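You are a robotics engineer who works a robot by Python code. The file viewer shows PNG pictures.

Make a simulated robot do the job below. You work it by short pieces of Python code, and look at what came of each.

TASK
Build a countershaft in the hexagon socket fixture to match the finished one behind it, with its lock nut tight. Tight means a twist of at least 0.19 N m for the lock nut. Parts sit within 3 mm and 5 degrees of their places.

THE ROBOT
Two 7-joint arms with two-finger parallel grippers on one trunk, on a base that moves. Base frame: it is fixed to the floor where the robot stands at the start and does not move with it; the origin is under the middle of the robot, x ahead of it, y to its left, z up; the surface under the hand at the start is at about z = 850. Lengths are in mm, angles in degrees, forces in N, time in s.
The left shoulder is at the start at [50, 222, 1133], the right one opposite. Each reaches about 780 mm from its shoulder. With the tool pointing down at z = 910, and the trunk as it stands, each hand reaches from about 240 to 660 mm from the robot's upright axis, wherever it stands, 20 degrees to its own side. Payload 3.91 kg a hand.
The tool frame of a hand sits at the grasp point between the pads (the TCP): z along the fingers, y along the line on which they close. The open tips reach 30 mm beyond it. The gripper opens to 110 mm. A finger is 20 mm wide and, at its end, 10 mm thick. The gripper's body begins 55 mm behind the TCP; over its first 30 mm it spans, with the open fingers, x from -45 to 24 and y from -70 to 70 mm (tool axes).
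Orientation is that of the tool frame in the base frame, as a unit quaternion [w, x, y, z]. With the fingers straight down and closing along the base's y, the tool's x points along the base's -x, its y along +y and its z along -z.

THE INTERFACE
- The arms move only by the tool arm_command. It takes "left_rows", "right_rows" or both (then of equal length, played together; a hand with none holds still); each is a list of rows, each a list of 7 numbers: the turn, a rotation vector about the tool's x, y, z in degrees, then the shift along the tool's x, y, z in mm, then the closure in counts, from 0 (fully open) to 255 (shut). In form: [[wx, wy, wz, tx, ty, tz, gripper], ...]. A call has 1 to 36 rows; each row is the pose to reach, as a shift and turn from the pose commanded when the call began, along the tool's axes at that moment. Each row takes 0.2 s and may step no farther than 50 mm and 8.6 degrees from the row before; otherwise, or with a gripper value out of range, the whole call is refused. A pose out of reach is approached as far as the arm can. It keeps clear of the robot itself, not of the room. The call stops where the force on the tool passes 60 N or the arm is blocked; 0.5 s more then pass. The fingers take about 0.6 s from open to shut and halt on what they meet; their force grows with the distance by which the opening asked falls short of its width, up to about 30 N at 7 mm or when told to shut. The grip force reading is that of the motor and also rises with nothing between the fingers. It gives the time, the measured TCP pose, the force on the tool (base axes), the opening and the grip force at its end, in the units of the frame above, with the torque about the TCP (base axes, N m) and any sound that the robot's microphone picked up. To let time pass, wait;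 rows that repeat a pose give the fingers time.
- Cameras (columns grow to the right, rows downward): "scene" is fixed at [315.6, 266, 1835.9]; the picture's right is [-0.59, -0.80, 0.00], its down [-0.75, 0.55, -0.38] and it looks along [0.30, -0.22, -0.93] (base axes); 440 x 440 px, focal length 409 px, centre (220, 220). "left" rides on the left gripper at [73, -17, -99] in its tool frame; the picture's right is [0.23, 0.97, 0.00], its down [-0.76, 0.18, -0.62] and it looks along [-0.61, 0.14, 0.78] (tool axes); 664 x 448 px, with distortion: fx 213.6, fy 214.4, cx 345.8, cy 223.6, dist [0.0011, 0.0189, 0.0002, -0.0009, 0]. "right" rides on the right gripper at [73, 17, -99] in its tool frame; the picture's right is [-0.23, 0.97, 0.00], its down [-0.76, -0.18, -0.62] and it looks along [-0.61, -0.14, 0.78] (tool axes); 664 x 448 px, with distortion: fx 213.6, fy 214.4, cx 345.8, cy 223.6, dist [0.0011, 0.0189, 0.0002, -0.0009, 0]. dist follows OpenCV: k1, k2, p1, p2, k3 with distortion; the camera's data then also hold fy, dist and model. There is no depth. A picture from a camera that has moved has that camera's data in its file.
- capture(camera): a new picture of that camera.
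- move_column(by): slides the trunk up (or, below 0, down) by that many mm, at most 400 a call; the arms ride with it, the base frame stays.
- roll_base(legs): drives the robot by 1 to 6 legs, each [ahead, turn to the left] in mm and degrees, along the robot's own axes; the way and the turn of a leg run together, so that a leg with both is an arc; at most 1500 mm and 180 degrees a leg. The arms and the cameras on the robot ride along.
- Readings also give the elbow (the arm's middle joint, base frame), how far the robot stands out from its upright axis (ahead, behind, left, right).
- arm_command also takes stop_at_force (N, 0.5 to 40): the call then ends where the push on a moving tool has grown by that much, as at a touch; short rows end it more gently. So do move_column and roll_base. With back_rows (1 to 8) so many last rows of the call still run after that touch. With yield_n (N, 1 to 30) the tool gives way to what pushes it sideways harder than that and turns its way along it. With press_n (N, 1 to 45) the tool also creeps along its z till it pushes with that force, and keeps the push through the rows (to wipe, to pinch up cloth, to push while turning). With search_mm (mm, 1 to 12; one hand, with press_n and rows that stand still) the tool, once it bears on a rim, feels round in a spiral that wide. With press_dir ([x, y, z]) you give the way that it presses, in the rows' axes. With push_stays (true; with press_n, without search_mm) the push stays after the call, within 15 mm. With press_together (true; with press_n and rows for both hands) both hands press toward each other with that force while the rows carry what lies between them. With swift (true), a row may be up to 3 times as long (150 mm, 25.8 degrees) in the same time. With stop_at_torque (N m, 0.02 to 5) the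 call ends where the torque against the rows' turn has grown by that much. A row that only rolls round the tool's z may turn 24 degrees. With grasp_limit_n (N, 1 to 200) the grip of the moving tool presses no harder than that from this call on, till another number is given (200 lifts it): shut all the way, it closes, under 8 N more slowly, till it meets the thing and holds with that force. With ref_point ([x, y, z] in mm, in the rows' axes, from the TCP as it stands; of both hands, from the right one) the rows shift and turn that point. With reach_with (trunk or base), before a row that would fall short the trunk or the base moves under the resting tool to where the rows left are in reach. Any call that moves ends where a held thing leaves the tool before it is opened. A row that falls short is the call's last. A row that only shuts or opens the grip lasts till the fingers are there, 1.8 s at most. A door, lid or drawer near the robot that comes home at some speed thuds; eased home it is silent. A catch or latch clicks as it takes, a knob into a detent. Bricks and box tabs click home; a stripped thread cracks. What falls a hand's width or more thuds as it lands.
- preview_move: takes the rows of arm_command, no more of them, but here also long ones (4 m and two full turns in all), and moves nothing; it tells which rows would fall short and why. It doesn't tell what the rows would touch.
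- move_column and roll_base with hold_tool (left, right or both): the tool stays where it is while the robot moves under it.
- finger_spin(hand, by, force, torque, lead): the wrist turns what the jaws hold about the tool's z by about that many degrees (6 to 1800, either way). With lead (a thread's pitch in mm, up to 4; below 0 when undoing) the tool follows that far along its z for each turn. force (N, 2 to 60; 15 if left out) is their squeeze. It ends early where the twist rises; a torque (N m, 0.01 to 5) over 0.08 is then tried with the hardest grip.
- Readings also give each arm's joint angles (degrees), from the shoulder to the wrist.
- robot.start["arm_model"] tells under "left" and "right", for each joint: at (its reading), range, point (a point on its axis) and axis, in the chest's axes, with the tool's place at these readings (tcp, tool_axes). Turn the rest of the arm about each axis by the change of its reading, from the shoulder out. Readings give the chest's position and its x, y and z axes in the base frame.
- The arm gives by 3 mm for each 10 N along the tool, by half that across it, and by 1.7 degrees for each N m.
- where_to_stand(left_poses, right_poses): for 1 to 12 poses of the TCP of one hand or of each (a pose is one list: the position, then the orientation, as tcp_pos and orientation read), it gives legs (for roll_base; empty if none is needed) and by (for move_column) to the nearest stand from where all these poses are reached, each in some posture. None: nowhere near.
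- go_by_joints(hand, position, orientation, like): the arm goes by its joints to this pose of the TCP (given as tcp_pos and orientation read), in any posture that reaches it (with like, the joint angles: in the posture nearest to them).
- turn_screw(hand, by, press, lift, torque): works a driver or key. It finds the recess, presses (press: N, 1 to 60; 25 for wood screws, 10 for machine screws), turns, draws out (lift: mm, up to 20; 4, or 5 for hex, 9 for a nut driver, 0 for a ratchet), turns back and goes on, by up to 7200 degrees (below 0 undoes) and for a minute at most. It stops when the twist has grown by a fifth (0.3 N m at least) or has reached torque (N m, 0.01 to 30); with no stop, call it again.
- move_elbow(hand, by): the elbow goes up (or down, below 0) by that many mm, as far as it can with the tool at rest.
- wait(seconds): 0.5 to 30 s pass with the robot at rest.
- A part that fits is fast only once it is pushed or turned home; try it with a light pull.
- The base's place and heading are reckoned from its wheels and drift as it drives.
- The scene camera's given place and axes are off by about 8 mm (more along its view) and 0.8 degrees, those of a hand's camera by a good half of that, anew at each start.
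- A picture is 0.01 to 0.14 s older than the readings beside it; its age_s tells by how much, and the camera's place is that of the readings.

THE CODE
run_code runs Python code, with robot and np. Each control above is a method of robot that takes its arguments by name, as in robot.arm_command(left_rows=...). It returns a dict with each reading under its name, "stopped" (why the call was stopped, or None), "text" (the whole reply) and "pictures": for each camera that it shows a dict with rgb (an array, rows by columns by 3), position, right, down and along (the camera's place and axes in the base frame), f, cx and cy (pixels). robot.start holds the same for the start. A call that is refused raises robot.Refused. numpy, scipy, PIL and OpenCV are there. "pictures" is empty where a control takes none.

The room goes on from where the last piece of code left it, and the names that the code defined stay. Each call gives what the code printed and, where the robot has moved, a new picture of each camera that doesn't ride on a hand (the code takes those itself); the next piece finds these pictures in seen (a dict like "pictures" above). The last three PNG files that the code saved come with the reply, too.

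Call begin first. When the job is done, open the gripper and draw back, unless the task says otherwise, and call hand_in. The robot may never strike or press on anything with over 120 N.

Request:
begin()

```text
The code runs in /workdir/runs/start0.
time_s: 0.0
left_tcp_pos: [378.8, 138.0, 1182.6]
left_orientation: [0.0, 0.0, 1.0, 0.0]
left_contact_force: [-0.4, -0.3, -0.3]
left_torque: [0.06, -0.02, -0.02]
left_width: 109.9
left_grasp_force: 0.0
left_joint angles: [128.5, 35.9, -93.4, 97.6, -56.0, 104.5, -114.8]
left_elbow: [249.3, 379.9, 1291.4]
right_tcp_pos: [305.2, -153.3, 1173.8]
right_orientation: [0.0, 0.001, 1.0, 0.0]
right_contact_force: [0.2, -0.1, -0.1]
right_torque: [0.02, 0.02, 0.02]
right_width: 109.7
right_grasp_force: 0.1
right_joint angles: [112.7, 41.7, -66.8, 114.4, -55.6, 115.2, -95.7]
right_elbow: [263.8, -408.0, 1231.6]
trunk travel left (down, up): [-375.0, 107.0]
robot x, y, heading: [-1.4, 1.7, 0.3]
stands out: [425.0, 293.0, 442.0, 474.0]
chest position: [-0.1, -0.4, 1132.4]
chest axes: [[1.0, 0.0, 0.0], [0.0, 1.0, 0.0], [0.0, 0.0, 1.0]]
at 0 s; pictures: scene
```

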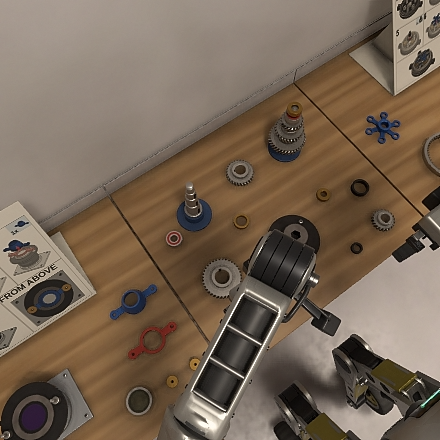

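```python
from PIL import Image
import cv2, json
print(robot.start.keys())
print(robot.start["arm_model"])
def save(p,name,s=1):
    im=Image.fromarray(p['rgb'])
    if s!=1: im=im.resize((int(im.width*s),int(im.height*s)),Image.LANCZOS)
    im.save(name)
for c in ['left','right','scene']:
    r=robot.capture(camera=c)
    p=r['pictures'][c]
    print(c,{k:v for k,v in p.items() if k!='rgb'})
    save(p,c+'.png',2)
```

```text
dict_keys(['stopped', 'text', 'time_s', 'left_tcp_pos', 'left_orientation', 'left_contact_force', 'left_torque', 'left_width', 'left_grasp_force', 'left_joint angles', 'left_elbow', 'right_tcp_pos', 'right_orientation', 'right_contact_force', 'right_torque', 'right_width', 'right_grasp_force', 'right_joint angles', 'right_elbow', 'trunk travel left (down, up)', 'robot x, y, heading', 'stands out', 'chest position', 'chest axes', 'pictures', 'arm_model'])
{'left': {'at': [128.54, 35.94, -93.37, 97.56, -55.96, 104.46, -114.85], 'range': [[-66.0, 170.0], [-23.0, 147.0], [-147.0, 147.0], [2.0, 144.0], [-164.0, 164.0], [-115.0, 115.0], [-172.0, 172.0]], 'point': [[50.0, 157.8, 0.0], [50.0, 222.2, 0.0], [106.5, 274.6, 45.0], [248.4, 380.7, 156.5], [299.8, 309.3, 190.4], [379.5, 137.2, 239.3], [379.5, 137.2, 184.3]], 'axis': [[0.0, -1.0, 0.0], [-0.623, 0.0, 0.7822], [-0.6333, -0.5869, -0.5044], [0.595, 0.0475, -0.8023], [-0.4072, 0.8785, -0.2499], [0.9073, 0.4206, 0.0], [-0.0001, 0.0002, 1.0]], 'slides': [False, False, False, False, False, False, False], 'tcp': [379.5, 137.2, 49.3], 'tool_axes': [[-1.0, -0.0004, -0.0001], [-0.0004, 1.0, -0.0002], [0.0001, -0.0002, -1.0]]}, 'right': {'at': [112.74, 41.72, -66.84, 114.43, -55.62, 115.16, -95.68], 'range': [[-66.0, 170.0], [-23.0, 147.0], [-147.0, 147.0], [2.0, 144.0], [-164.0, 164.0], [-115.0, 115.0], [-172.0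, 172.0]], 'point': [[50.0, -157.8, 0.0], [50.0, -222.2, 0.0], [111.5, -281.7, 25.8], [263.1, -406.6, 97.9], [287.4, -330.0, 147.4], [305.1, -153.8, 230.9], [305.1, -153.7, 175.9]], 'axis': [[0.0, -1.0, 0.0], [0.3866, 0.0, -0.9222], [0.6884, -0.6655, 0.2886], [-0.5968, -0.2936, 0.7467], [0.0906, 0.9, 0.4263], [-0.995, 0.1, 0.0003], [-0.0001, 0.0012, -1.0]], 'slides': [False, False, False, False, False, False, False], 'tcp': [305.1, -153.5, 40.9], 'tool_axes': [[-1.0, 0.001, 0.0001], [0.001, 1.0, 0.0012], [-0.0001, 0.0012, -1.0]]}}
left {'position': array([ 307.2,  120.9, 1281.3]), 'right': array([-0.2271,  0.9739, -0.0015]), 'down': array([0.7609, 0.1784, 0.6239]), 'along': array([ 0.6078,  0.1404, -0.7815]), 'f': 213.6, 'cx': 345.8, 'cy': 223.6, 'fy': 214.4, 'dist': array([ 0.0011,  0.0189,  0.0002, -0.0009,  0.    ]), 'model': 'radial', 'age_s': 0.136}
right {'position': array([ 232.2, -137. , 1273.2]), 'right': array([0.229 , 0.9734, 0.0015]), 'down': array([ 0.7617, -0.1801,  0.6224]), 'along': array([ 0.6061, -0.1413, -0.7827]), 'f': 213.6, 'cx': 345.8, 'cy': 223.6, 'fy': 214.4, 'dist': array([ 0.0011,  0.0189,  0.0002, -0.0009,  0.    ]), 'model': 'radial', 'age_s': 0.131}
scene {'position': array([ 315.6,  266. , 1835.9]), 'right': array([-0.5943, -0.8042,  0.    ]), 'down': array([-0.7454,  0.5508, -0.3756]), 'along': array([ 0.3021, -0.2232, -0.9268]), 'f': 409.3, 'cx': 220.0, 'cy': 220.0, 'age_s': 0.132}
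at 0 s; pictures: left.png, right.png, scene.png
```

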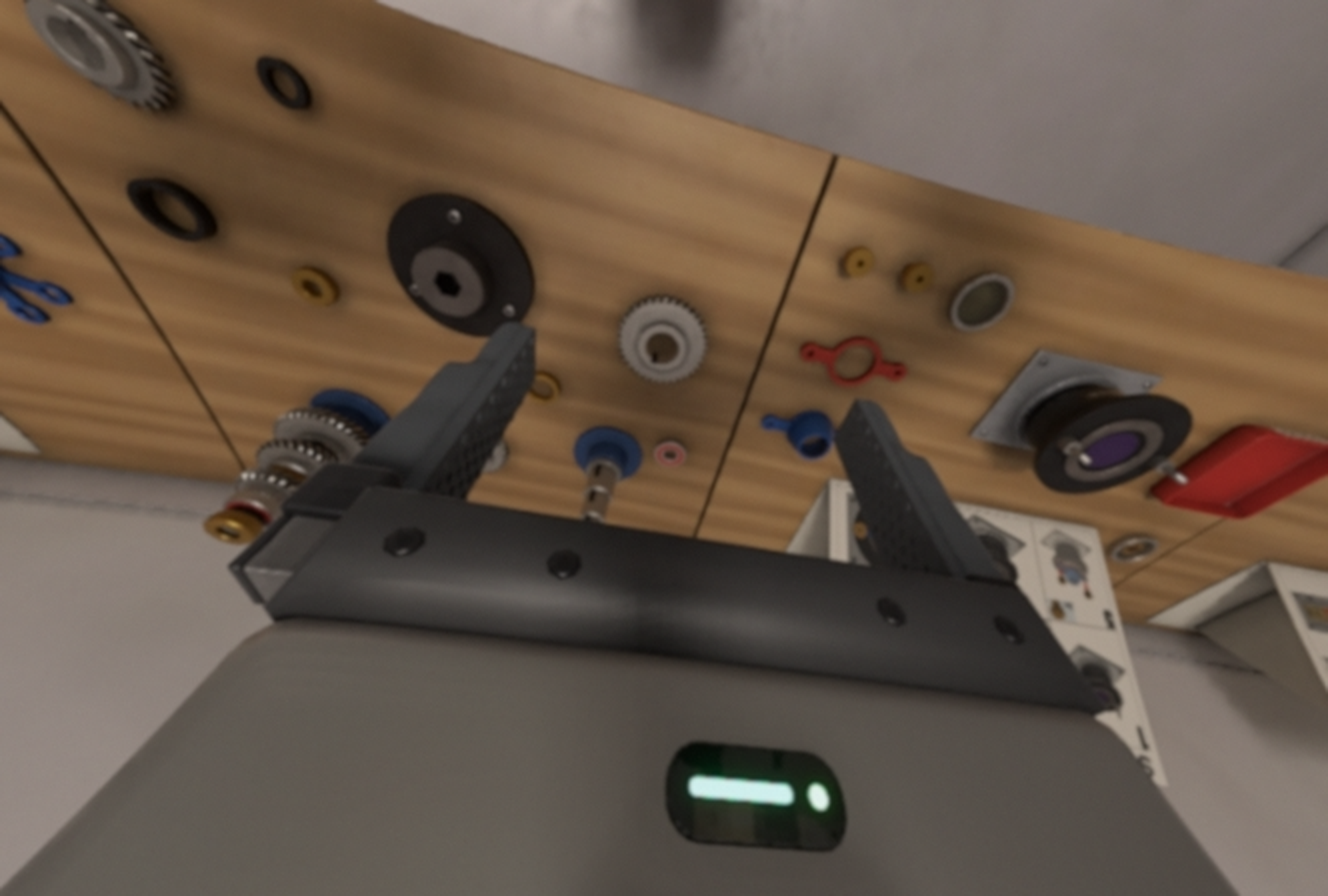

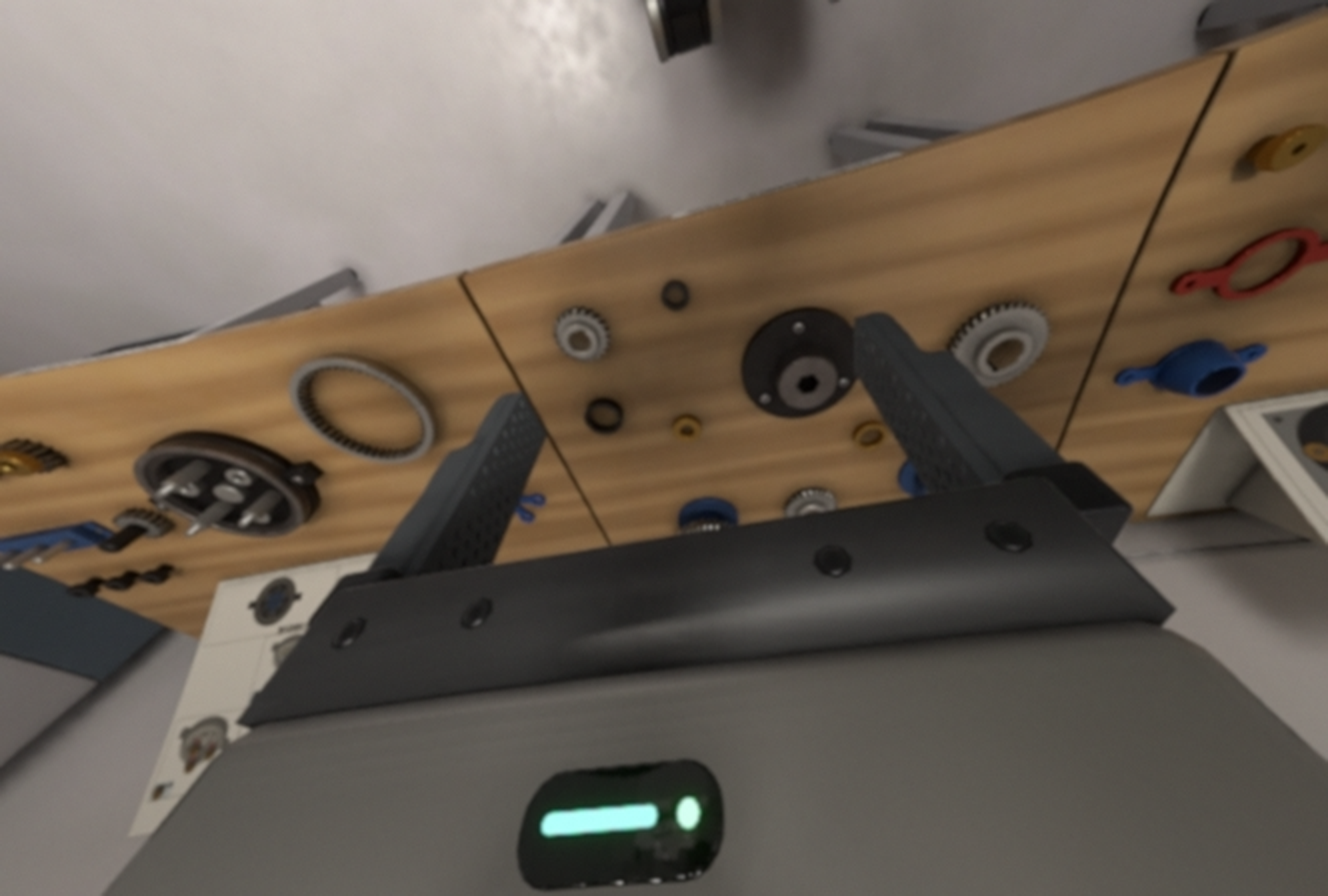

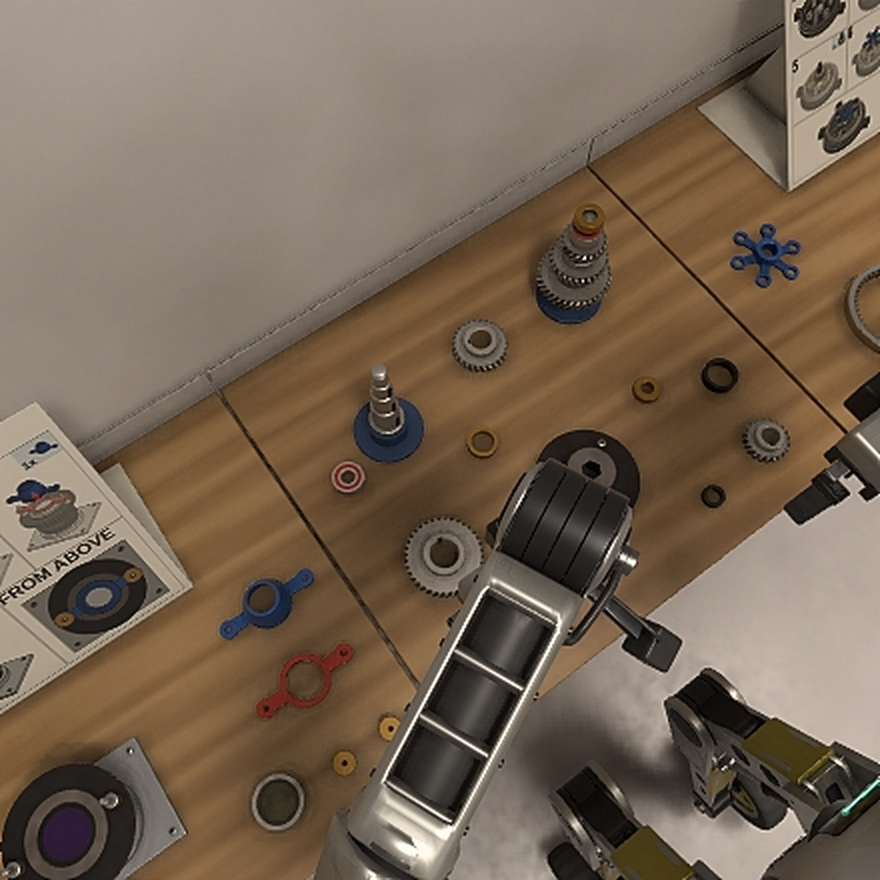

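```python
from scipy.spatial.transform import Rotation as Rot
np.set_printoptions(precision=2,suppress=True)
def q2R(q): return Rot.from_quat([q[1],q[2],q[3],q[0]]).as_matrix()
def R2q(R):
    x,y,z,w=Rot.from_matrix(R).as_quat(); return [w,x,y,z]
def ray(p,u,v):
    if 'dist' in p and p.get('dist') is not None:
        K=np.array([[p['f'],0,p['cx']],[0,p.get('fy',p['f']),p['cy']],[0,0,1]])
        n=cv2.undistortPointsIter(np.array([[[u,v]]],float),K,np.array(p['dist']),None,None,(3,50,1e-9))[0,0]
    else: n=((u-p['cx'])/p['f'],(v-p['cy'])/p['f'])
    d=np.array(p['right'])*n[0]+np.array(p['down'])*n[1]+np.array(p['along'])
    return np.array(p['position'],float),d/np.linalg.norm(d)
def onz(p,u,v,z):
    o,d=ray(p,u,v); return o+d*(z-o[2])/d[2]
def proj(p,P):
    P=np.atleast_2d(np.array(P,float))-p['position']
    Rm=np.array([p['right'],p['down'],p['along']])
    c=P@np.linalg.inv(Rm)
    x=c[:,0]/c[:,2];y=c[:,1]/c[:,2]
    if 'dist' in p:
        k1,k2,p1,p2,k3=p['dist'];r2=x*x+y*y;f=1+k1*r2+k2*r2**2+k3*r2**3
        x,y=x*f+2*p1*x*y+p2*(r2+2*x*x),y*f+p1*(r2+2*y*y)+2*p2*x*y
    return np.c_[x*p['f']+p['cx'],y*p.get('fy',p['f'])+p['cy']]
def tri(obs):
    A=np.zeros((3,3));b=np.zeros(3)
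    for p,u,v in obs:
        o,d=ray(p,u,v);M=np.eye(3)-np.outer(d,d);A+=M;b+=M@o
    X=np.linalg.solve(A,b)
    return X,[np.round(proj(p,X)[0]-[u,v],1) for p,u,v in obs]
def cap(c):
    global last
    r=robot.capture(camera=c); return r['pictures'][c]
S0=cap('scene');L0=cap('left');R0=cap('right')
for n,(u,v,z) in dict(fix=(592,468,890),shaftbase=(389,428,855),model=(568,295,855),gL=(445,555,865),gM=(480,342,865),gS=(767,438,865),brass=(482,442,858),bear=(347,477,858),nut=(647,388,858),blkL=(719,375,858),blkS=(713,495,858)).items():
    print(n,onz(S0,u/2,v/2,z))
print(tri([(S0,592/2,468/2),(L0,447/2,284/2),(R0,808/2,384/2)]))
print(tri([(S0,647/2,388/2),(L0,314/2,287/2),(R0,686/2,427/2)]))
print(tri([(S0,589/2,215/2),(L0,228/2,528/2)]))
print(robot.capture(camera='left').keys())
```

```text
fix [482.96 -90.04 890.  ]
shaftbase [688.3   73.11 855.  ]
model [ 704.65 -243.12  855.  ]
gL [507.64 116.6  865.  ]
gM [714.49 -95.61 865.  ]
gS [ 385.35 -306.33  865.  ]
brass [599.98 -11.35 858.  ]
bear [663.67 155.19 858.  ]
nut [ 531.3  -233.86  858.  ]
blkL [ 488.66 -323.84  858.  ]
blkS [ 370.88 -200.74  858.  ]
(array([479.78, -74.71, 891.06]), [array([-3.9,  4.3]), array([-6.5, -1.3]), array([-1.6,  2.2])])
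(array([ 531.96, -220.05,  849.53]), [array([-4.8,  4. ]), array([-6.7, -1.5]), array([-2.4,  1.8])])
(array([ 725.43, -254.06,  998.09]), [array([-4.1,  0.9]), array([-7.8, -1.3])])
dict_keys(['stopped', 'text', 'taken', 'pictures'])
at 0 s; pictures: none, as the robot has not moved
```

```python
for u,v in [(700,597),(560,690),(800,530)]: print('edge',onz(S0,u/2,v/2,850))
for u,v in [(465,272),(1230,55),(800,180)]: print('edgeR',onz(R0,u/2,v/2,850))
for u,v in [(380,2),(835,156),(1280,266)]: print('edgeL',onz(L0,u/2,v/2,850))
for u,v in [(680,55),(655,55),(710,45)]: print('wheelR',onz(R0,u/2,v/2,100))
for u,v in [(690,690),(570,780),(830,780),(800,850)]: print('sc',[onz(S0,u/2,v/2,z) for z in (100,300,600,900)])
qd=[0,0,1,0]
r=robot.where_to_stand(left_poses=[[688,85,1000]+qd,[688,85,1080]+qd,[665,165,870]+qd,[507,128,870]+qd,[480,-72,900]+qd,[480,-72,1100]+qd],right_poses=[[714,-85,870]+qd,[385,-295,870]+qd,[370,-190,870]+qd,[480,-72,900]+qd,[480,-72,1100]+qd])
print(r['text'])
```

```text
edge [ 286.36 -102.16  850.  ]
edge [303.61 102.36 850.  ]
edge [ 273.63 -259.81  850.  ]
edgeR [ 303.89 -374.38  850.  ]
edgeR [306.27 234.27 850.  ]
edgeR [301.39 -58.42 850.  ]
edgeL [310.   -99.63 850.  ]
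edgeL [313.68 244.72 850.  ]
edgeL [311.68 677.93 850.  ]
wheelR [ 155.75 -140.55  100.  ]
wheelR [ 144.38 -189.62  100.  ]
wheelR [155.8  -78.84 100.  ]
sc [array([ 137.19, -235.  ,  100.  ]), array([ 157.74, -177.27,  300.  ]), array([188.58, -90.69, 600.  ]), array([219.41,  -4.11, 900.  ])]
sc [array([152.28,  70.19, 100.  ]), array([171.09,  92.75, 300.  ]), array([199.32, 126.59, 600.  ]), array([227.55, 160.43, 900.  ])]
sc [array([-150.33, -339.3 ,  100.  ]), array([ -96.65, -269.56,  300.  ]), array([ -16.13, -164.95,  600.  ]), array([ 64.4 , -60.34, 900.  ])]
sc [array([-202.24, -202.64,  100.  ]), array([-142.58, -148.65,  300.  ]), array([-53.09, -67.66, 600.  ]), array([ 36.41,  13.33, 900.  ])]
legs: None
by: None
at 0 s; pictures: scene
```

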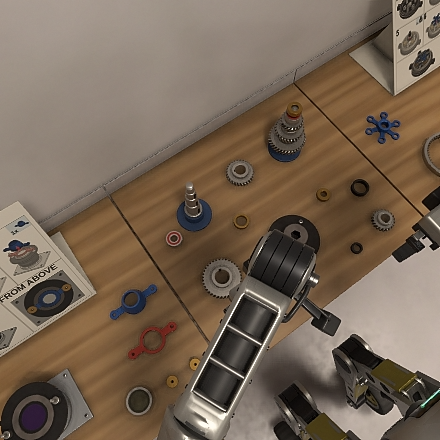

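```python
for h,ps in dict(left=[[688,85,1000],[688,85,1080],[665,165,870],[507,128,870],[480,-72,900],[480,-72,1100],[714,-85,870],[600,0,860]],right=[[714,-85,870],[385,-295,870],[370,-190,870],[480,-72,900],[480,-72,1100],[600,0,860],[688,85,1000]]).items():
    for p in ps:
        r=robot.where_to_stand(**{h+'_poses':[p+qd]})
        print(h,p,r['text'].replace('\n',' | '))
```

```text
left [688, 85, 1000] legs: [[0.0, -26.6], [167.7, 0.0], [0.0, 11.6]] | by: 0.0
left [688, 85, 1080] legs: [[0.0, -26.6], [167.7, 0.0], [0.0, 11.6]] | by: 0.0
left [665, 165, 870] legs: [[0.0, -26.6], [167.7, 0.0], [0.0, 26.6]] | by: 0.0
left [507, 128, 870] legs: [] | by: 0.0
left [480, -72, 900] legs: [[75.0, 0.0]] | by: 0.0
left [480, -72, 1100] legs: [[0.0, -45.0], [106.1, 0.0], [0.0, 45.0]] | by: 0.0
left [714, -85, 870] legs: [[0.0, -26.6], [167.7, 0.0], [0.0, -3.4]] | by: -200.0
left [600, 0, 860] legs: [[0.0, -26.6], [167.7, 0.0], [0.0, 26.6]] | by: 0.0
right [714, -85, 870] legs: [[0.0, -26.6], [167.7, 0.0], [0.0, 56.6]] | by: -200.0
right [385, -295, 870] legs: [] | by: 0.0
right [370, -190, 870] legs: [] | by: 0.0
right [480, -72, 900] legs: [] | by: 0.0
right [480, -72, 1100] legs: [] | by: 100.0
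right [600, 0, 860] legs: [[75.0, 0.0], [0.0, 15.0]] | by: 0.0
right [688, 85, 1000] legs: [[75.0, 0.0], [0.0, 60.0]] | by: 0.0
at 0 s; pictures: scene
```

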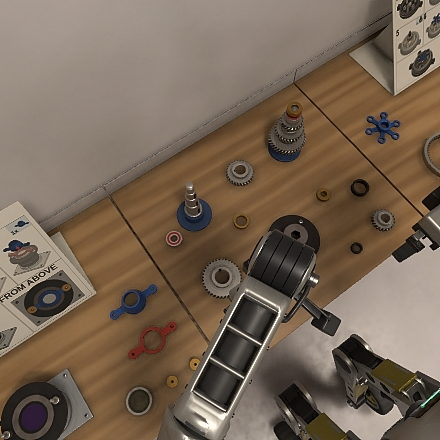

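```python
ST=dict(robot.start)
GR={'left':0,'right':0}
def upd(r):
    for k,v in r.items():
        if k not in('pictures',): ST[k]=v
    return r
def pose(h): return np.array(ST[h+'_tcp_pos'],float),q2R(ST[h+'_orientation'])
def Rz(a): return Rot.from_euler('z',a,degrees=True).as_matrix()
def Ry(a): return Rot.from_euler('y',a,degrees=True).as_matrix()
def Rx(a): return Rot.from_euler('x',a,degrees=True).as_matrix()
RD=np.diag([-1.,1,-1])
def ori(yaw=0,pitch=0,roll=0):
    # yaw about base z; pitch>0: fingers tilt forward (toward the way the camera looks)
    return Rz(yaw)@Ry(-pitch)@Rx(roll)@RD
def yawof(R): 
    return np.degrees(np.arctan2(-R[0,1],R[1,1]))
def mkrows(h,P,R,g=None,step=30,astep=7,hold=1,frm=None):
    p0,R0_=pose(h) if frm is None else frm
    if g is None: g=GR[h]
    t=R0_.T@(np.array(P,float)-p0); w=Rot.from_matrix(R0_.T@R).as_rotvec(degrees=True)
    n=int(max(1,np.ceil(np.linalg.norm(t)/step),np.ceil(np.linalg.norm(w)/astep)))
    rows=[list(w*(i/n))+list(t*(i/n))+[g] for i in range(1,n+1)]
    rows+= [rows[-1]]*hold
    return [[float(x) for x in r] for r in rows]
def show(h,r=None):
    p,R=pose(h)
    tilt=np.degrees(np.arccos(np.clip(-R[2,2],-1,1)))
    print(h,'pos',p,'yaw %.1f tilt %.1f'%(yawof(R),tilt),'F',ST[h+'_contact_force'],'T',ST[h+'_torque'],'w',ST[h+'_width'],'gf',ST[h+'_grasp_force'],'stop',ST['stopped'],'J',ST[h+'_joint angles'],'chestz',ST['chest position'][2])
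def goto(h,P,R=None,g=None,step=30,astep=7,hold=1,quiet=False,**kw):
    if R is None: R=pose(h)[1]
    if g is not None: GR[h]=g
    rows=mkrows(h,P,R,GR[h],step,astep,hold)
    assert len(rows)<=36,len(rows)
    r=upd(robot.arm_command(**{h+'_rows':rows},**kw))
    if not quiet: show(h)
    return r
def prev(h,P,R):
    rows=mkrows(h,P,R,None,45,8,0)
    r=robot.preview_move(**{h+'_rows':rows}); return r['text']
AM=robot.start['arm_model']
def fk(h,q):
    m=AM[h];T=np.eye(4);pts=[]
    for i in range(7):
        a=np.array(m['axis'][i]);a=a/np.linalg.norm(a);p=np.array(m['point'][i])
        pts.append(T[:3,:3]@p+T[:3,3])
        Ri=Rot.from_rotvec(a*np.radians(q[i]-m['at'][i])).as_matrix()
        Ti=np.eye(4);Ti[:3,:3]=Ri;Ti[:3,3]=p-Ri@p;T=T@Ti
    return T[:3,:3]@np.array(m['tcp'])+T[:3,3],T[:3,:3]@np.array(m['tool_axes']).T,pts
from scipy.optimize import least_squares
def ik(h,P,R,chest,q0=None,hd=0):
    m=AM[h];lo,hi=np.array(m['range']).T
    Pl=Rz(-hd)@(np.array(P)-chest);Rl=Rz(-hd)@R
    if q0 is None:q0=ST[h+'_joint angles']
    q0=np.clip(q0,lo+2.1,hi-2.1)
    def f(q):
        p,Rr,_=fk(h,q);return np.r_[p-Pl,Rot.from_matrix(Rr.T@Rl).as_rotvec(degrees=True)*4,(q-q0)*1e-3]
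    s=least_squares(f,q0,bounds=(lo+2,hi-2))
    return s.x,np.linalg.norm(s.fun[:6])
print(prev('left',[379,138,1183],ori(-80)))
print(prev('left',[379,138,1183],ori(80)))
```

```text
left hand would fall short: row 10, 11 (row 10: joint 6, 7 at its end (1 is at the shoulder); short by 2.0 mm and 8.0 degrees; another posture of the arm reaches the last pose; with reach_with the robot looks for a place from which the rows are in reach)
every row is in reach
at 0 s; pictures: scene
```

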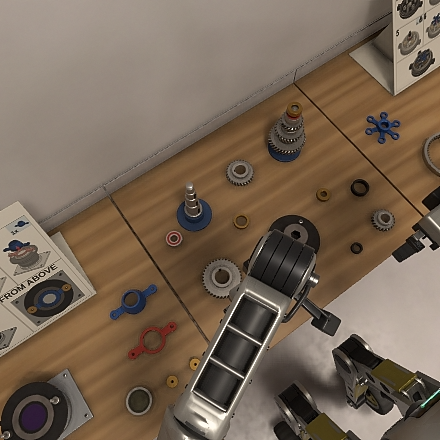

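```python
goto('left',[379,138,1183],ori(90))
a=cap('left');save(a,'a.png',2)
goto('left',[379,138,1183],ori(170))
b=cap('left');save(b,'b.png',2)
```

```text
left pos [ 379.5  139.1 1182.1] yaw 90.2 tilt 0.2 F [-0.3, 0.5, 0.0] T [0.0, -0.02, -0.04] w 109.9 gf 0.1 stop None J [140.3, 34.0, -109.2, 97.3, -48.4, 96.6, -31.3] chestz 1132.3
left pos [ 380.8  135.9 1183.5] yaw 169.9 tilt 0.0 F [1.1, 0.9, -0.3] T [0.0, -0.04, 0.01] w 109.9 gf 0.0 stop None J [148.8, 30.4, -120.7, 97.3, -41.9, 90.7, 43.1] chestz 1132.7
at 6 s; pictures: scene, a.png, b.png
```

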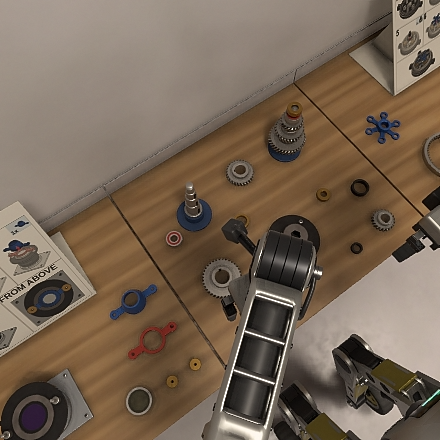

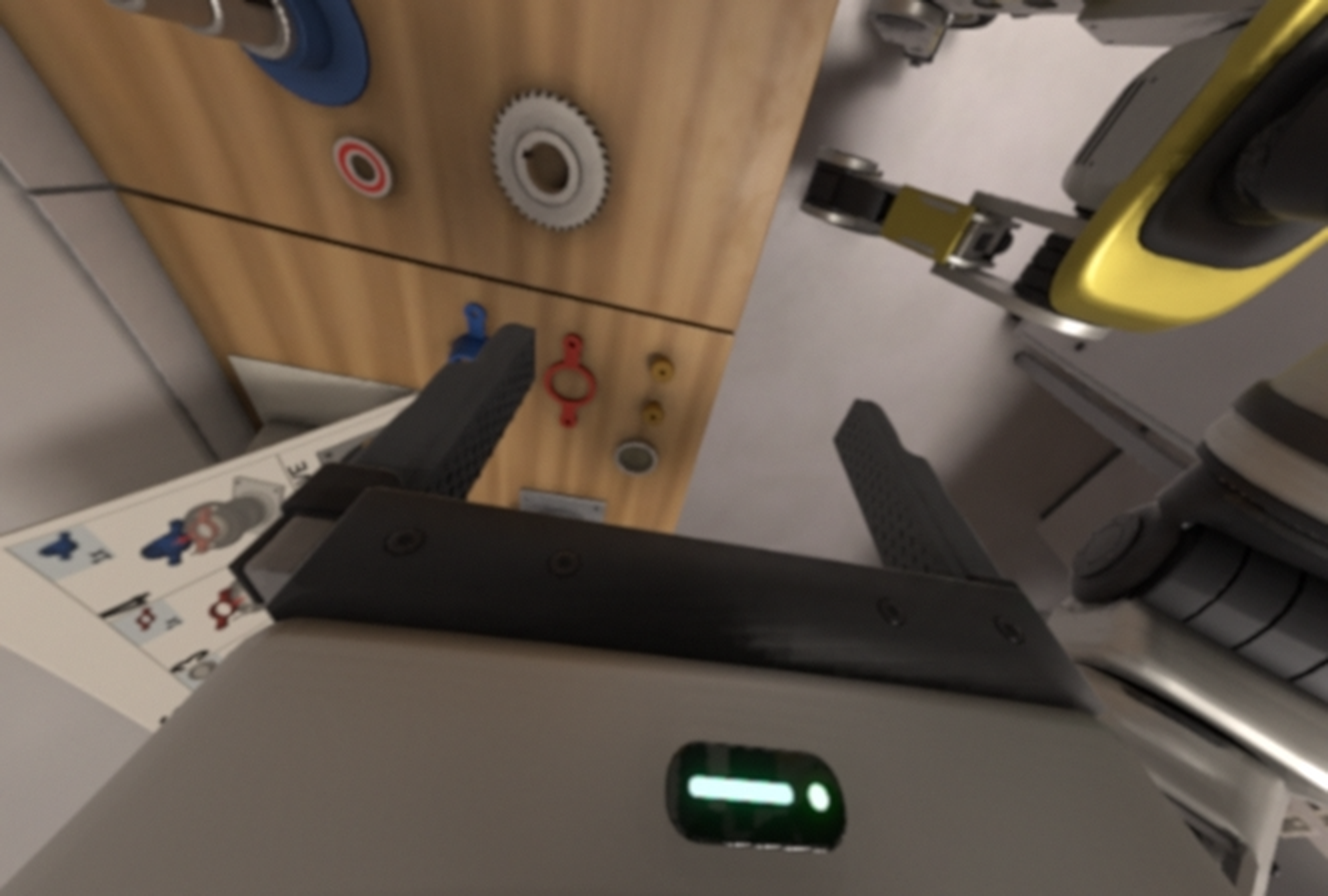

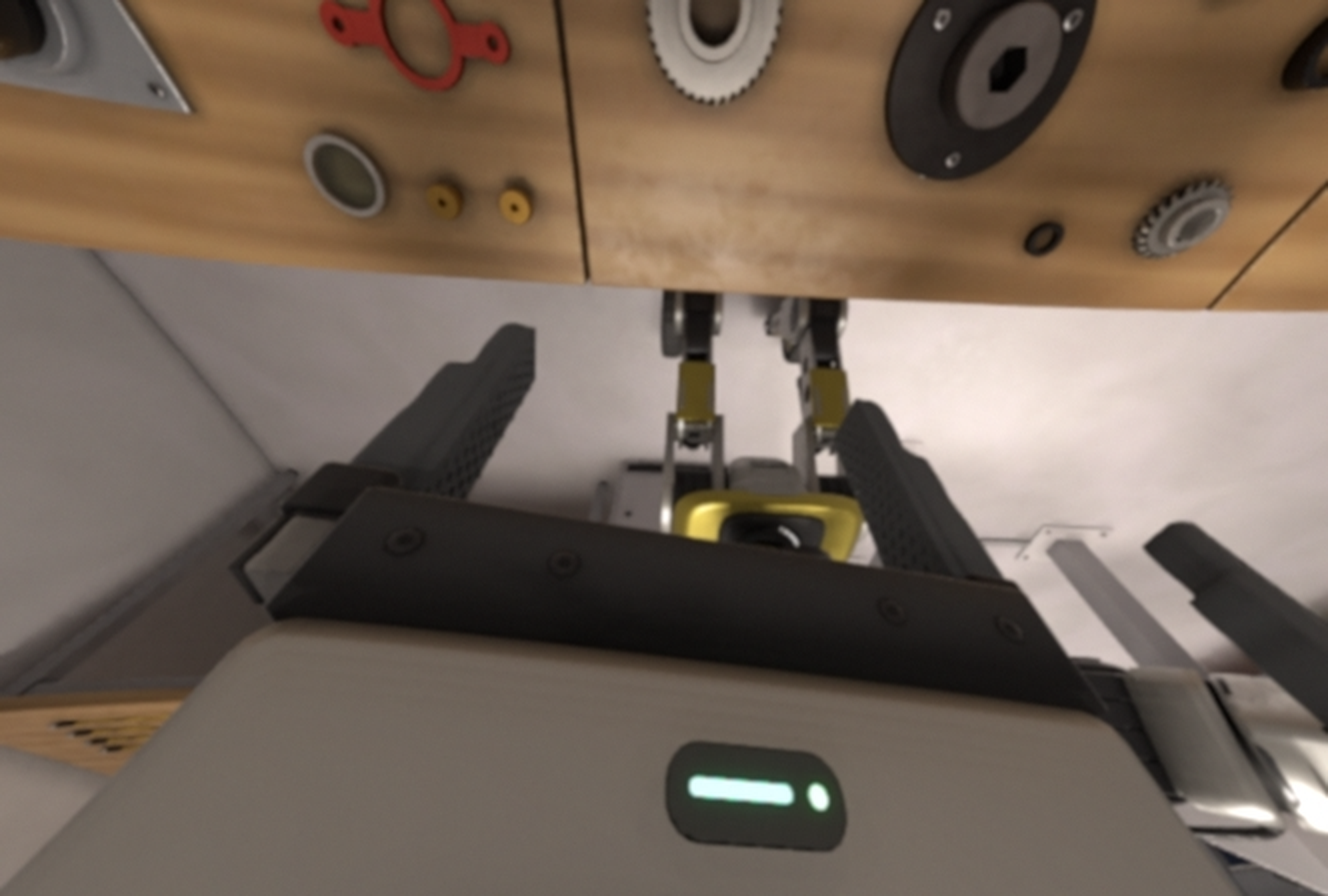

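```python
for u,v in [(628,195),(600,205),(835,130),(870,122),(350,270),(1200,10)]: print('foot',onz(R0,u/2,v/2,20))
print('knee L',tri([(a,808/2,185/2),(S0,566/2,780/2)]))
print('trunk',tri([(a,1055/2,295/2),(b,690/2,497/2)]))
# own IK reach study
def reach(h,P,chest,hd=0,yaws=(0,)):
    out=[]
    for y in yaws:
        best=min(ik(h,P,ori(y),np.array(chest),q0,hd)[1] for q0 in (AM[h]['at'],[60,30,-30,60,-30,60,-30],[90,60,-70,60,-20,70,-20]))
        out.append(round(best,1))
    return out
for cx,cz in [(120,1132),(150,1132),(150,1060),(120,1060)]:
    ch=[cx,0,cz];print(ch)
    for h,ps in dict(left=[[688,85,1000],[688,85,1080],[665,165,870],[507,128,870],[480,-72,900],[480,-72,1100],[714,-85,870],[600,0,860]],right=[[714,-85,870],[385,-295,870],[370,-190,870],[480,-72,900],[480,-72,1100],[600,0,860]]).items():
        print(' ',h,[reach(h,p,ch)[0] for p in ps])
```

```text
foot [ 369.16 -333.33   20.  ]
foot [ 373.98 -410.77   20.  ]
foot [356.92 182.28  20.  ]
foot [361.45 261.24  20.  ]
foot [  371.15 -1145.33    20.  ]
foot [361.26 870.85  20.  ]
knee L (array([193.56, 120.2 , 499.08]), [array([ 0.1, -0. ]), array([-0.1, -0. ])])
trunk (array([ 36.98, 122.21, 875.43]), [array([-2.4, -2.3]), array([-0.8,  2. ])])
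[120, 0, 1132]
  left [np.float64(0.0), np.float64(0.0), np.float64(0.0), np.float64(0.0), np.float64(0.0), np.float64(0.0), np.float64(33.8), np.float64(0.0)]
  right [np.float64(0.0), np.float64(0.0), np.float64(10.7), np.float64(0.0), np.float64(0.0), np.float64(0.0)]
[150, 0, 1132]
  left [np.float64(0.0), np.float64(0.0), np.float64(0.0), np.float64(0.0), np.float64(0.0), np.float64(0.0), np.float64(14.8), np.float64(0.0)]
  right [np.float64(0.0), np.float64(13.5), np.float64(32.5), np.float64(0.0), np.float64(0.0), np.float64(0.0)]
[150, 0, 1060]
  left [np.float64(0.0), np.float64(0.0), np.float64(0.0), np.float64(0.0), np.float64(0.0), np.float64(0.0), np.float64(11.6), np.float64(0.0)]
  right [np.float64(0.0), np.float64(22.9), np.float64(42.8), np.float64(0.0), np.float64(0.0), np.float64(0.0)]
[120, 0, 1060]
  left [np.float64(0.0), np.float64(0.0), np.float64(0.0), np.float64(0.0), np.float64(0.0), np.float64(0.0), np.float64(30.5), np.float64(0.0)]
  right [np.float64(0.0), np.float64(1.2), np.float64(20.1), np.float64(0.0), np.float64(0.0), np.float64(0.0)]
at 6 s; pictures: none, as the robot has not moved
```

```python
goto('left',[379,190,1183],ori(85))
goto('left',[379,220,1183],ori(0))
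r=upd(robot.roll_base(legs=[[110,0]]));print(r['text'])
```

```text
left pos [ 376.7  189.4 1183.8] yaw 85.1 tilt 0.1 F [-0.4, 0.3, 0.0] T [0.02, 0.06, 0.01] w 109.9 gf 0.1 stop None J [137.6, 43.5, -105.3, 100.2, -53.3, 102.2, -38.9] chestz 1132.9
left pos [ 378.9  219.4 1181.9] yaw -0.2 tilt 0.5 F [-0.2, 0.5, -0.2] T [0.0, -0.02, -0.01] w 109.9 gf 0.2 stop None J [130.5, 48.8, -95.8, 100.4, -58.9, 108.9, -124.7] chestz 1132.5
time_s: 13.0
left_tcp_pos: [487.7, 219.6, 1181.9]
left_orientation: [0.004, 0.001, 1.0, 0.002]
left_contact_force: [0.7, 0.2, -0.6]
left_torque: [-0.04, 0.01, 0.01]
left_width: 109.9
left_grasp_force: 0.0
left_joint angles: [130.5, 48.7, -95.8, 100.4, -58.9, 108.9, -124.5]
left_elbow: [318.1, 435.4, 1272.0]
right_tcp_pos: [412.9, -154.9, 1172.6]
right_orientation: [0.0, 0.002, 1.0, 0.0]
right_contact_force: [0.0, -0.3, 0.0]
right_torque: [-0.01, 0.0, 0.0]
right_width: 109.7
right_grasp_force: 0.0
right_joint angles: [112.7, 41.7, -66.8, 114.5, -55.6, 115.1, -95.7]
right_elbow: [372.8, -408.7, 1229.9]
trunk travel left (down, up): [-375.0, 107.0]
robot x, y, heading: [107.4, -3.1, -0.1]
stands out: [426.0, 293.0, 497.0, 474.0]
chest position: [108.0, -1.1, 1132.2]
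chest axes: [[1.0, -0.002, -0.0005], [0.002, 1.0, 0.0], [0.0005, 0.0, 1.0]]
at 13 s; pictures: scene
```

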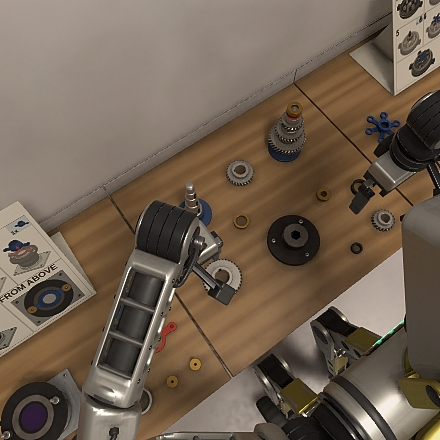

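```python
PICS={}
def snap(h,name,s=2,crop=None,sv=True):
    upd(robot.wait(seconds=0.5))
    p=cap(h);p=dict(p);p['tcp'],p['R']=pose(h);p['hand']=h;p['chest']=np.array(ST['chest position']);p['J']=ST[h+'_joint angles']
    PICS[name]=p
    if sv: save(p,name+'.png',s)
    return p
def crop(p,u0,v0,u1,v1,s,name=None,flip=False,gain=1.0,grid=False):
    im=np.clip(p['rgb'][v0:v1,u0:u1].astype(float)*gain,0,255).astype(np.uint8)
    im=cv2.resize(im,None,fx=s,fy=s,interpolation=cv2.INTER_CUBIC)
    if flip: im=im[::-1,::-1].copy()
    if name: Image.fromarray(im).save(name)
    return im
print(prev('right',[610,-235,1000],ori(0,45)))
goto('right',[560,-235,1100],ori(0,30))
snap('right','r1')
goto('right',[610,-235,1000],ori(0,50))
snap('right','r2');
```

```text
every row is in reach
right pos [ 560.1 -236.3 1100.4] yaw -0.1 tilt 29.9 F [0.1, -0.7, -0.6] T [0.05, -0.01, -0.01] w 109.7 gf 0.0 stop None J [108.5, 59.5, -84.4, 118.3, -97.2, 89.0, -121.6] chestz 1132.9
right pos [ 610.  -231.8 1000.7] yaw 0.3 tilt 49.9 F [0.6, 0.6, -0.3] T [0.01, 0.02, -0.02] w 109.7 gf 0.0 stop None J [90.7, 62.5, -93.2, 124.8, -138.1, 67.3, -107.1] chestz 1132.9
at 17 s; pictures: scene, r1.png, r2.png
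```

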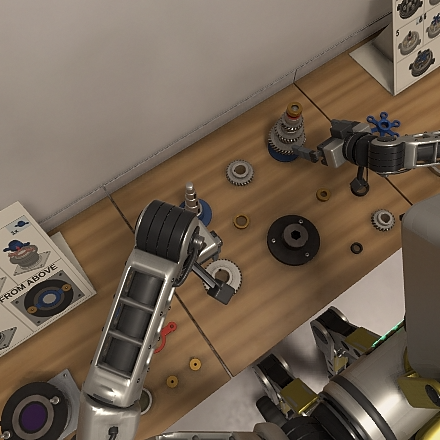

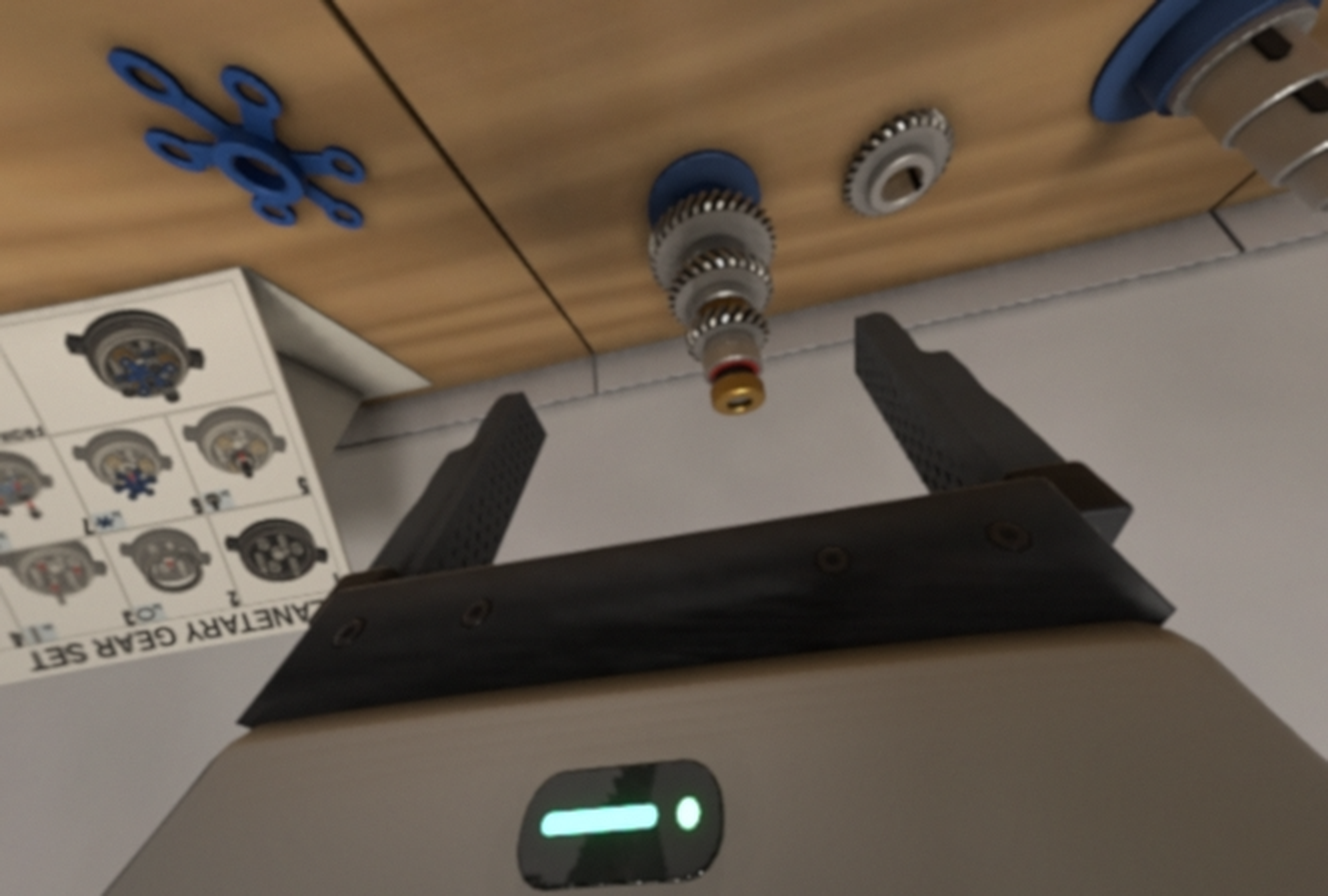

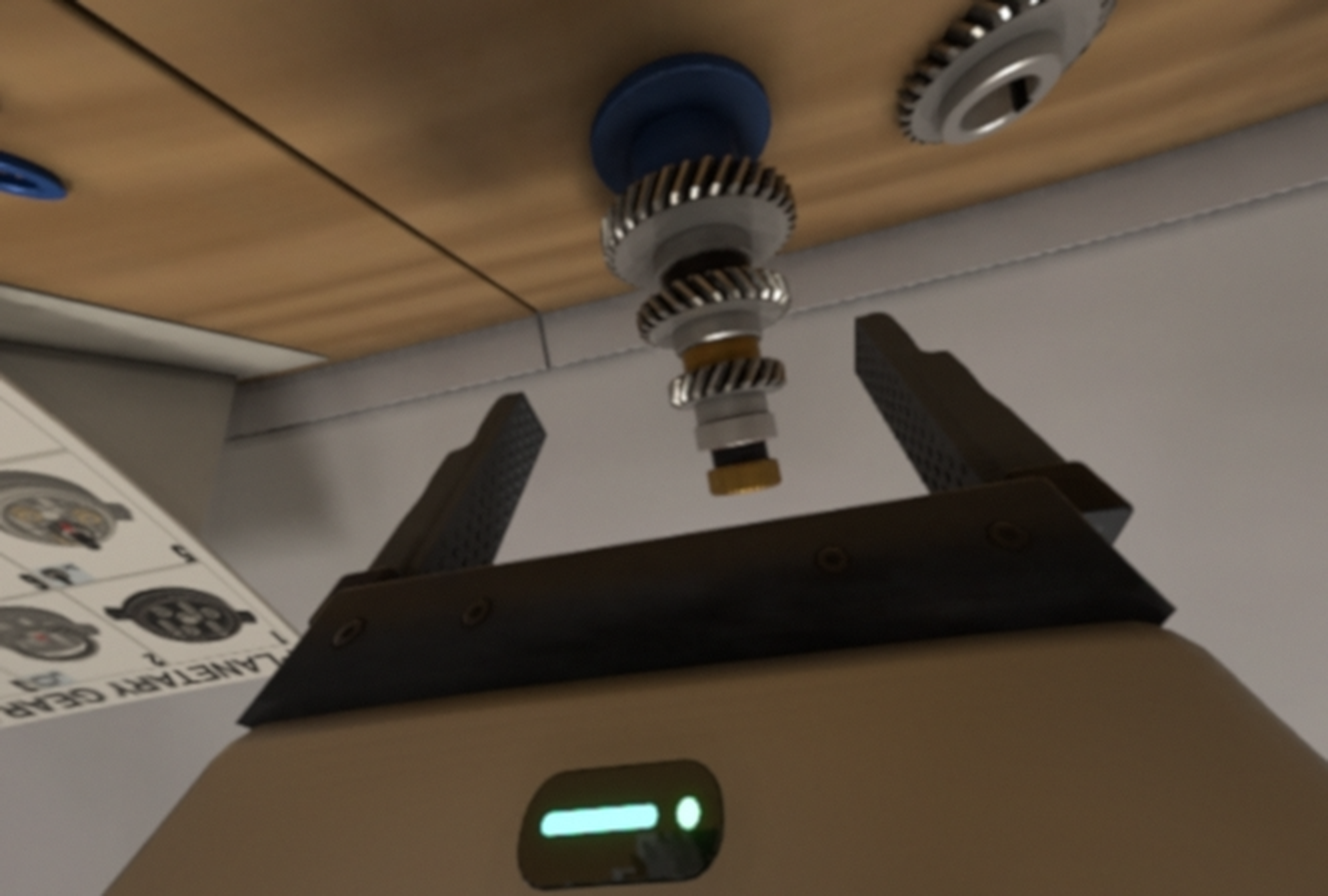

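```python
r1,r2=PICS['r1'],PICS['r2']
print(tri([(r1,739/2,400/2),(r2,745/2,490/2)]))
print(onz(r1,705/2,200/2,855),onz(r2,680/2,130/2,855))
print(prev('right',[635,-235,965],ori(0,68)))
```

```text
(array([ 691.71, -222.61, 1025.03]), [array([-0.4,  0.1]), array([ 0.5, -0.1])])
[ 684.92 -221.56  855.  ] [ 681.81 -222.58  855.  ]
right hand would fall short: row 3 (row 3: joint 5 at its end (1 is at the shoulder); short by 13.0 mm and 6.0 degrees; another posture of the arm reaches the last pose; with reach_with the robot looks for a place from which the rows are in reach)
at 17 s; pictures: scene
```

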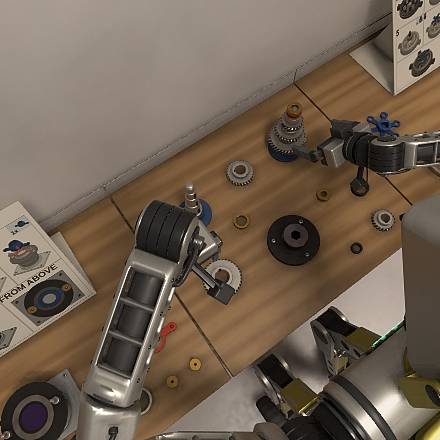

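```python
for P,pt in [([605,-222,930],45),([605,-222,925],52),([605,-222,935],58)]:
    print(prev('right',P,ori(0,pt)))
```

```text
every row is in reach
every row is in reach
right hand would fall short: row 2 (row 2: joint 5 at its end (1 is at the shoulder); short by 4.0 mm and 1.0 degrees; another posture of the arm reaches the last pose; with reach_with the robot looks for a place from which the rows are in reach)
at 17 s; pictures: scene
```

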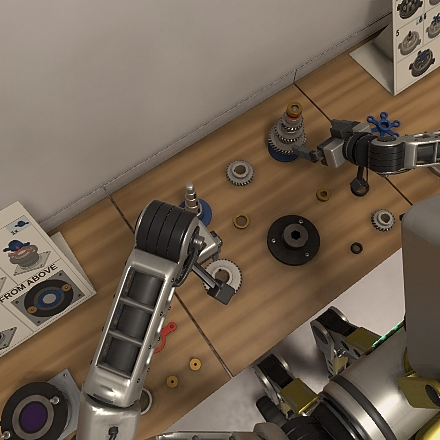

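```python
goto('right',[600,-222,975],ori(0,52),step=15)
p=snap('right','r3',sv=False);crop(p,250,0,450,270,5,'c1.png',flip=True,gain=1.5)
goto('right',[600,-222,920],ori(0,52),step=15,stop_at_force=8)
p=snap('right','r4');crop(p,250,0,450,270,5,'c2.png',flip=True,gain=1.5);
```

```text
right pos [ 600.1 -221.8  975.9] yaw 0.2 tilt 52.2 F [0.5, 0.7, 1.2] T [0.01, -0.03, -0.01] w 109.7 gf 0.1 stop None J [86.1, 61.7, -95.0, 127.4, -147.8, 67.5, -100.8] chestz 1132.9
right pos [ 598.9 -223.5  916.1] yaw -0.0 tilt 52.1 F [0.3, -0.6, -0.6] T [0.03, -0.01, -0.06] w 109.7 gf 0.0 stop None J [78.1, 60.6, -98.0, 124.4, -158.7, 63.6, -95.7] chestz 1132.9
at 22 s; pictures: scene, c1.png, r4.png, c2.png
```

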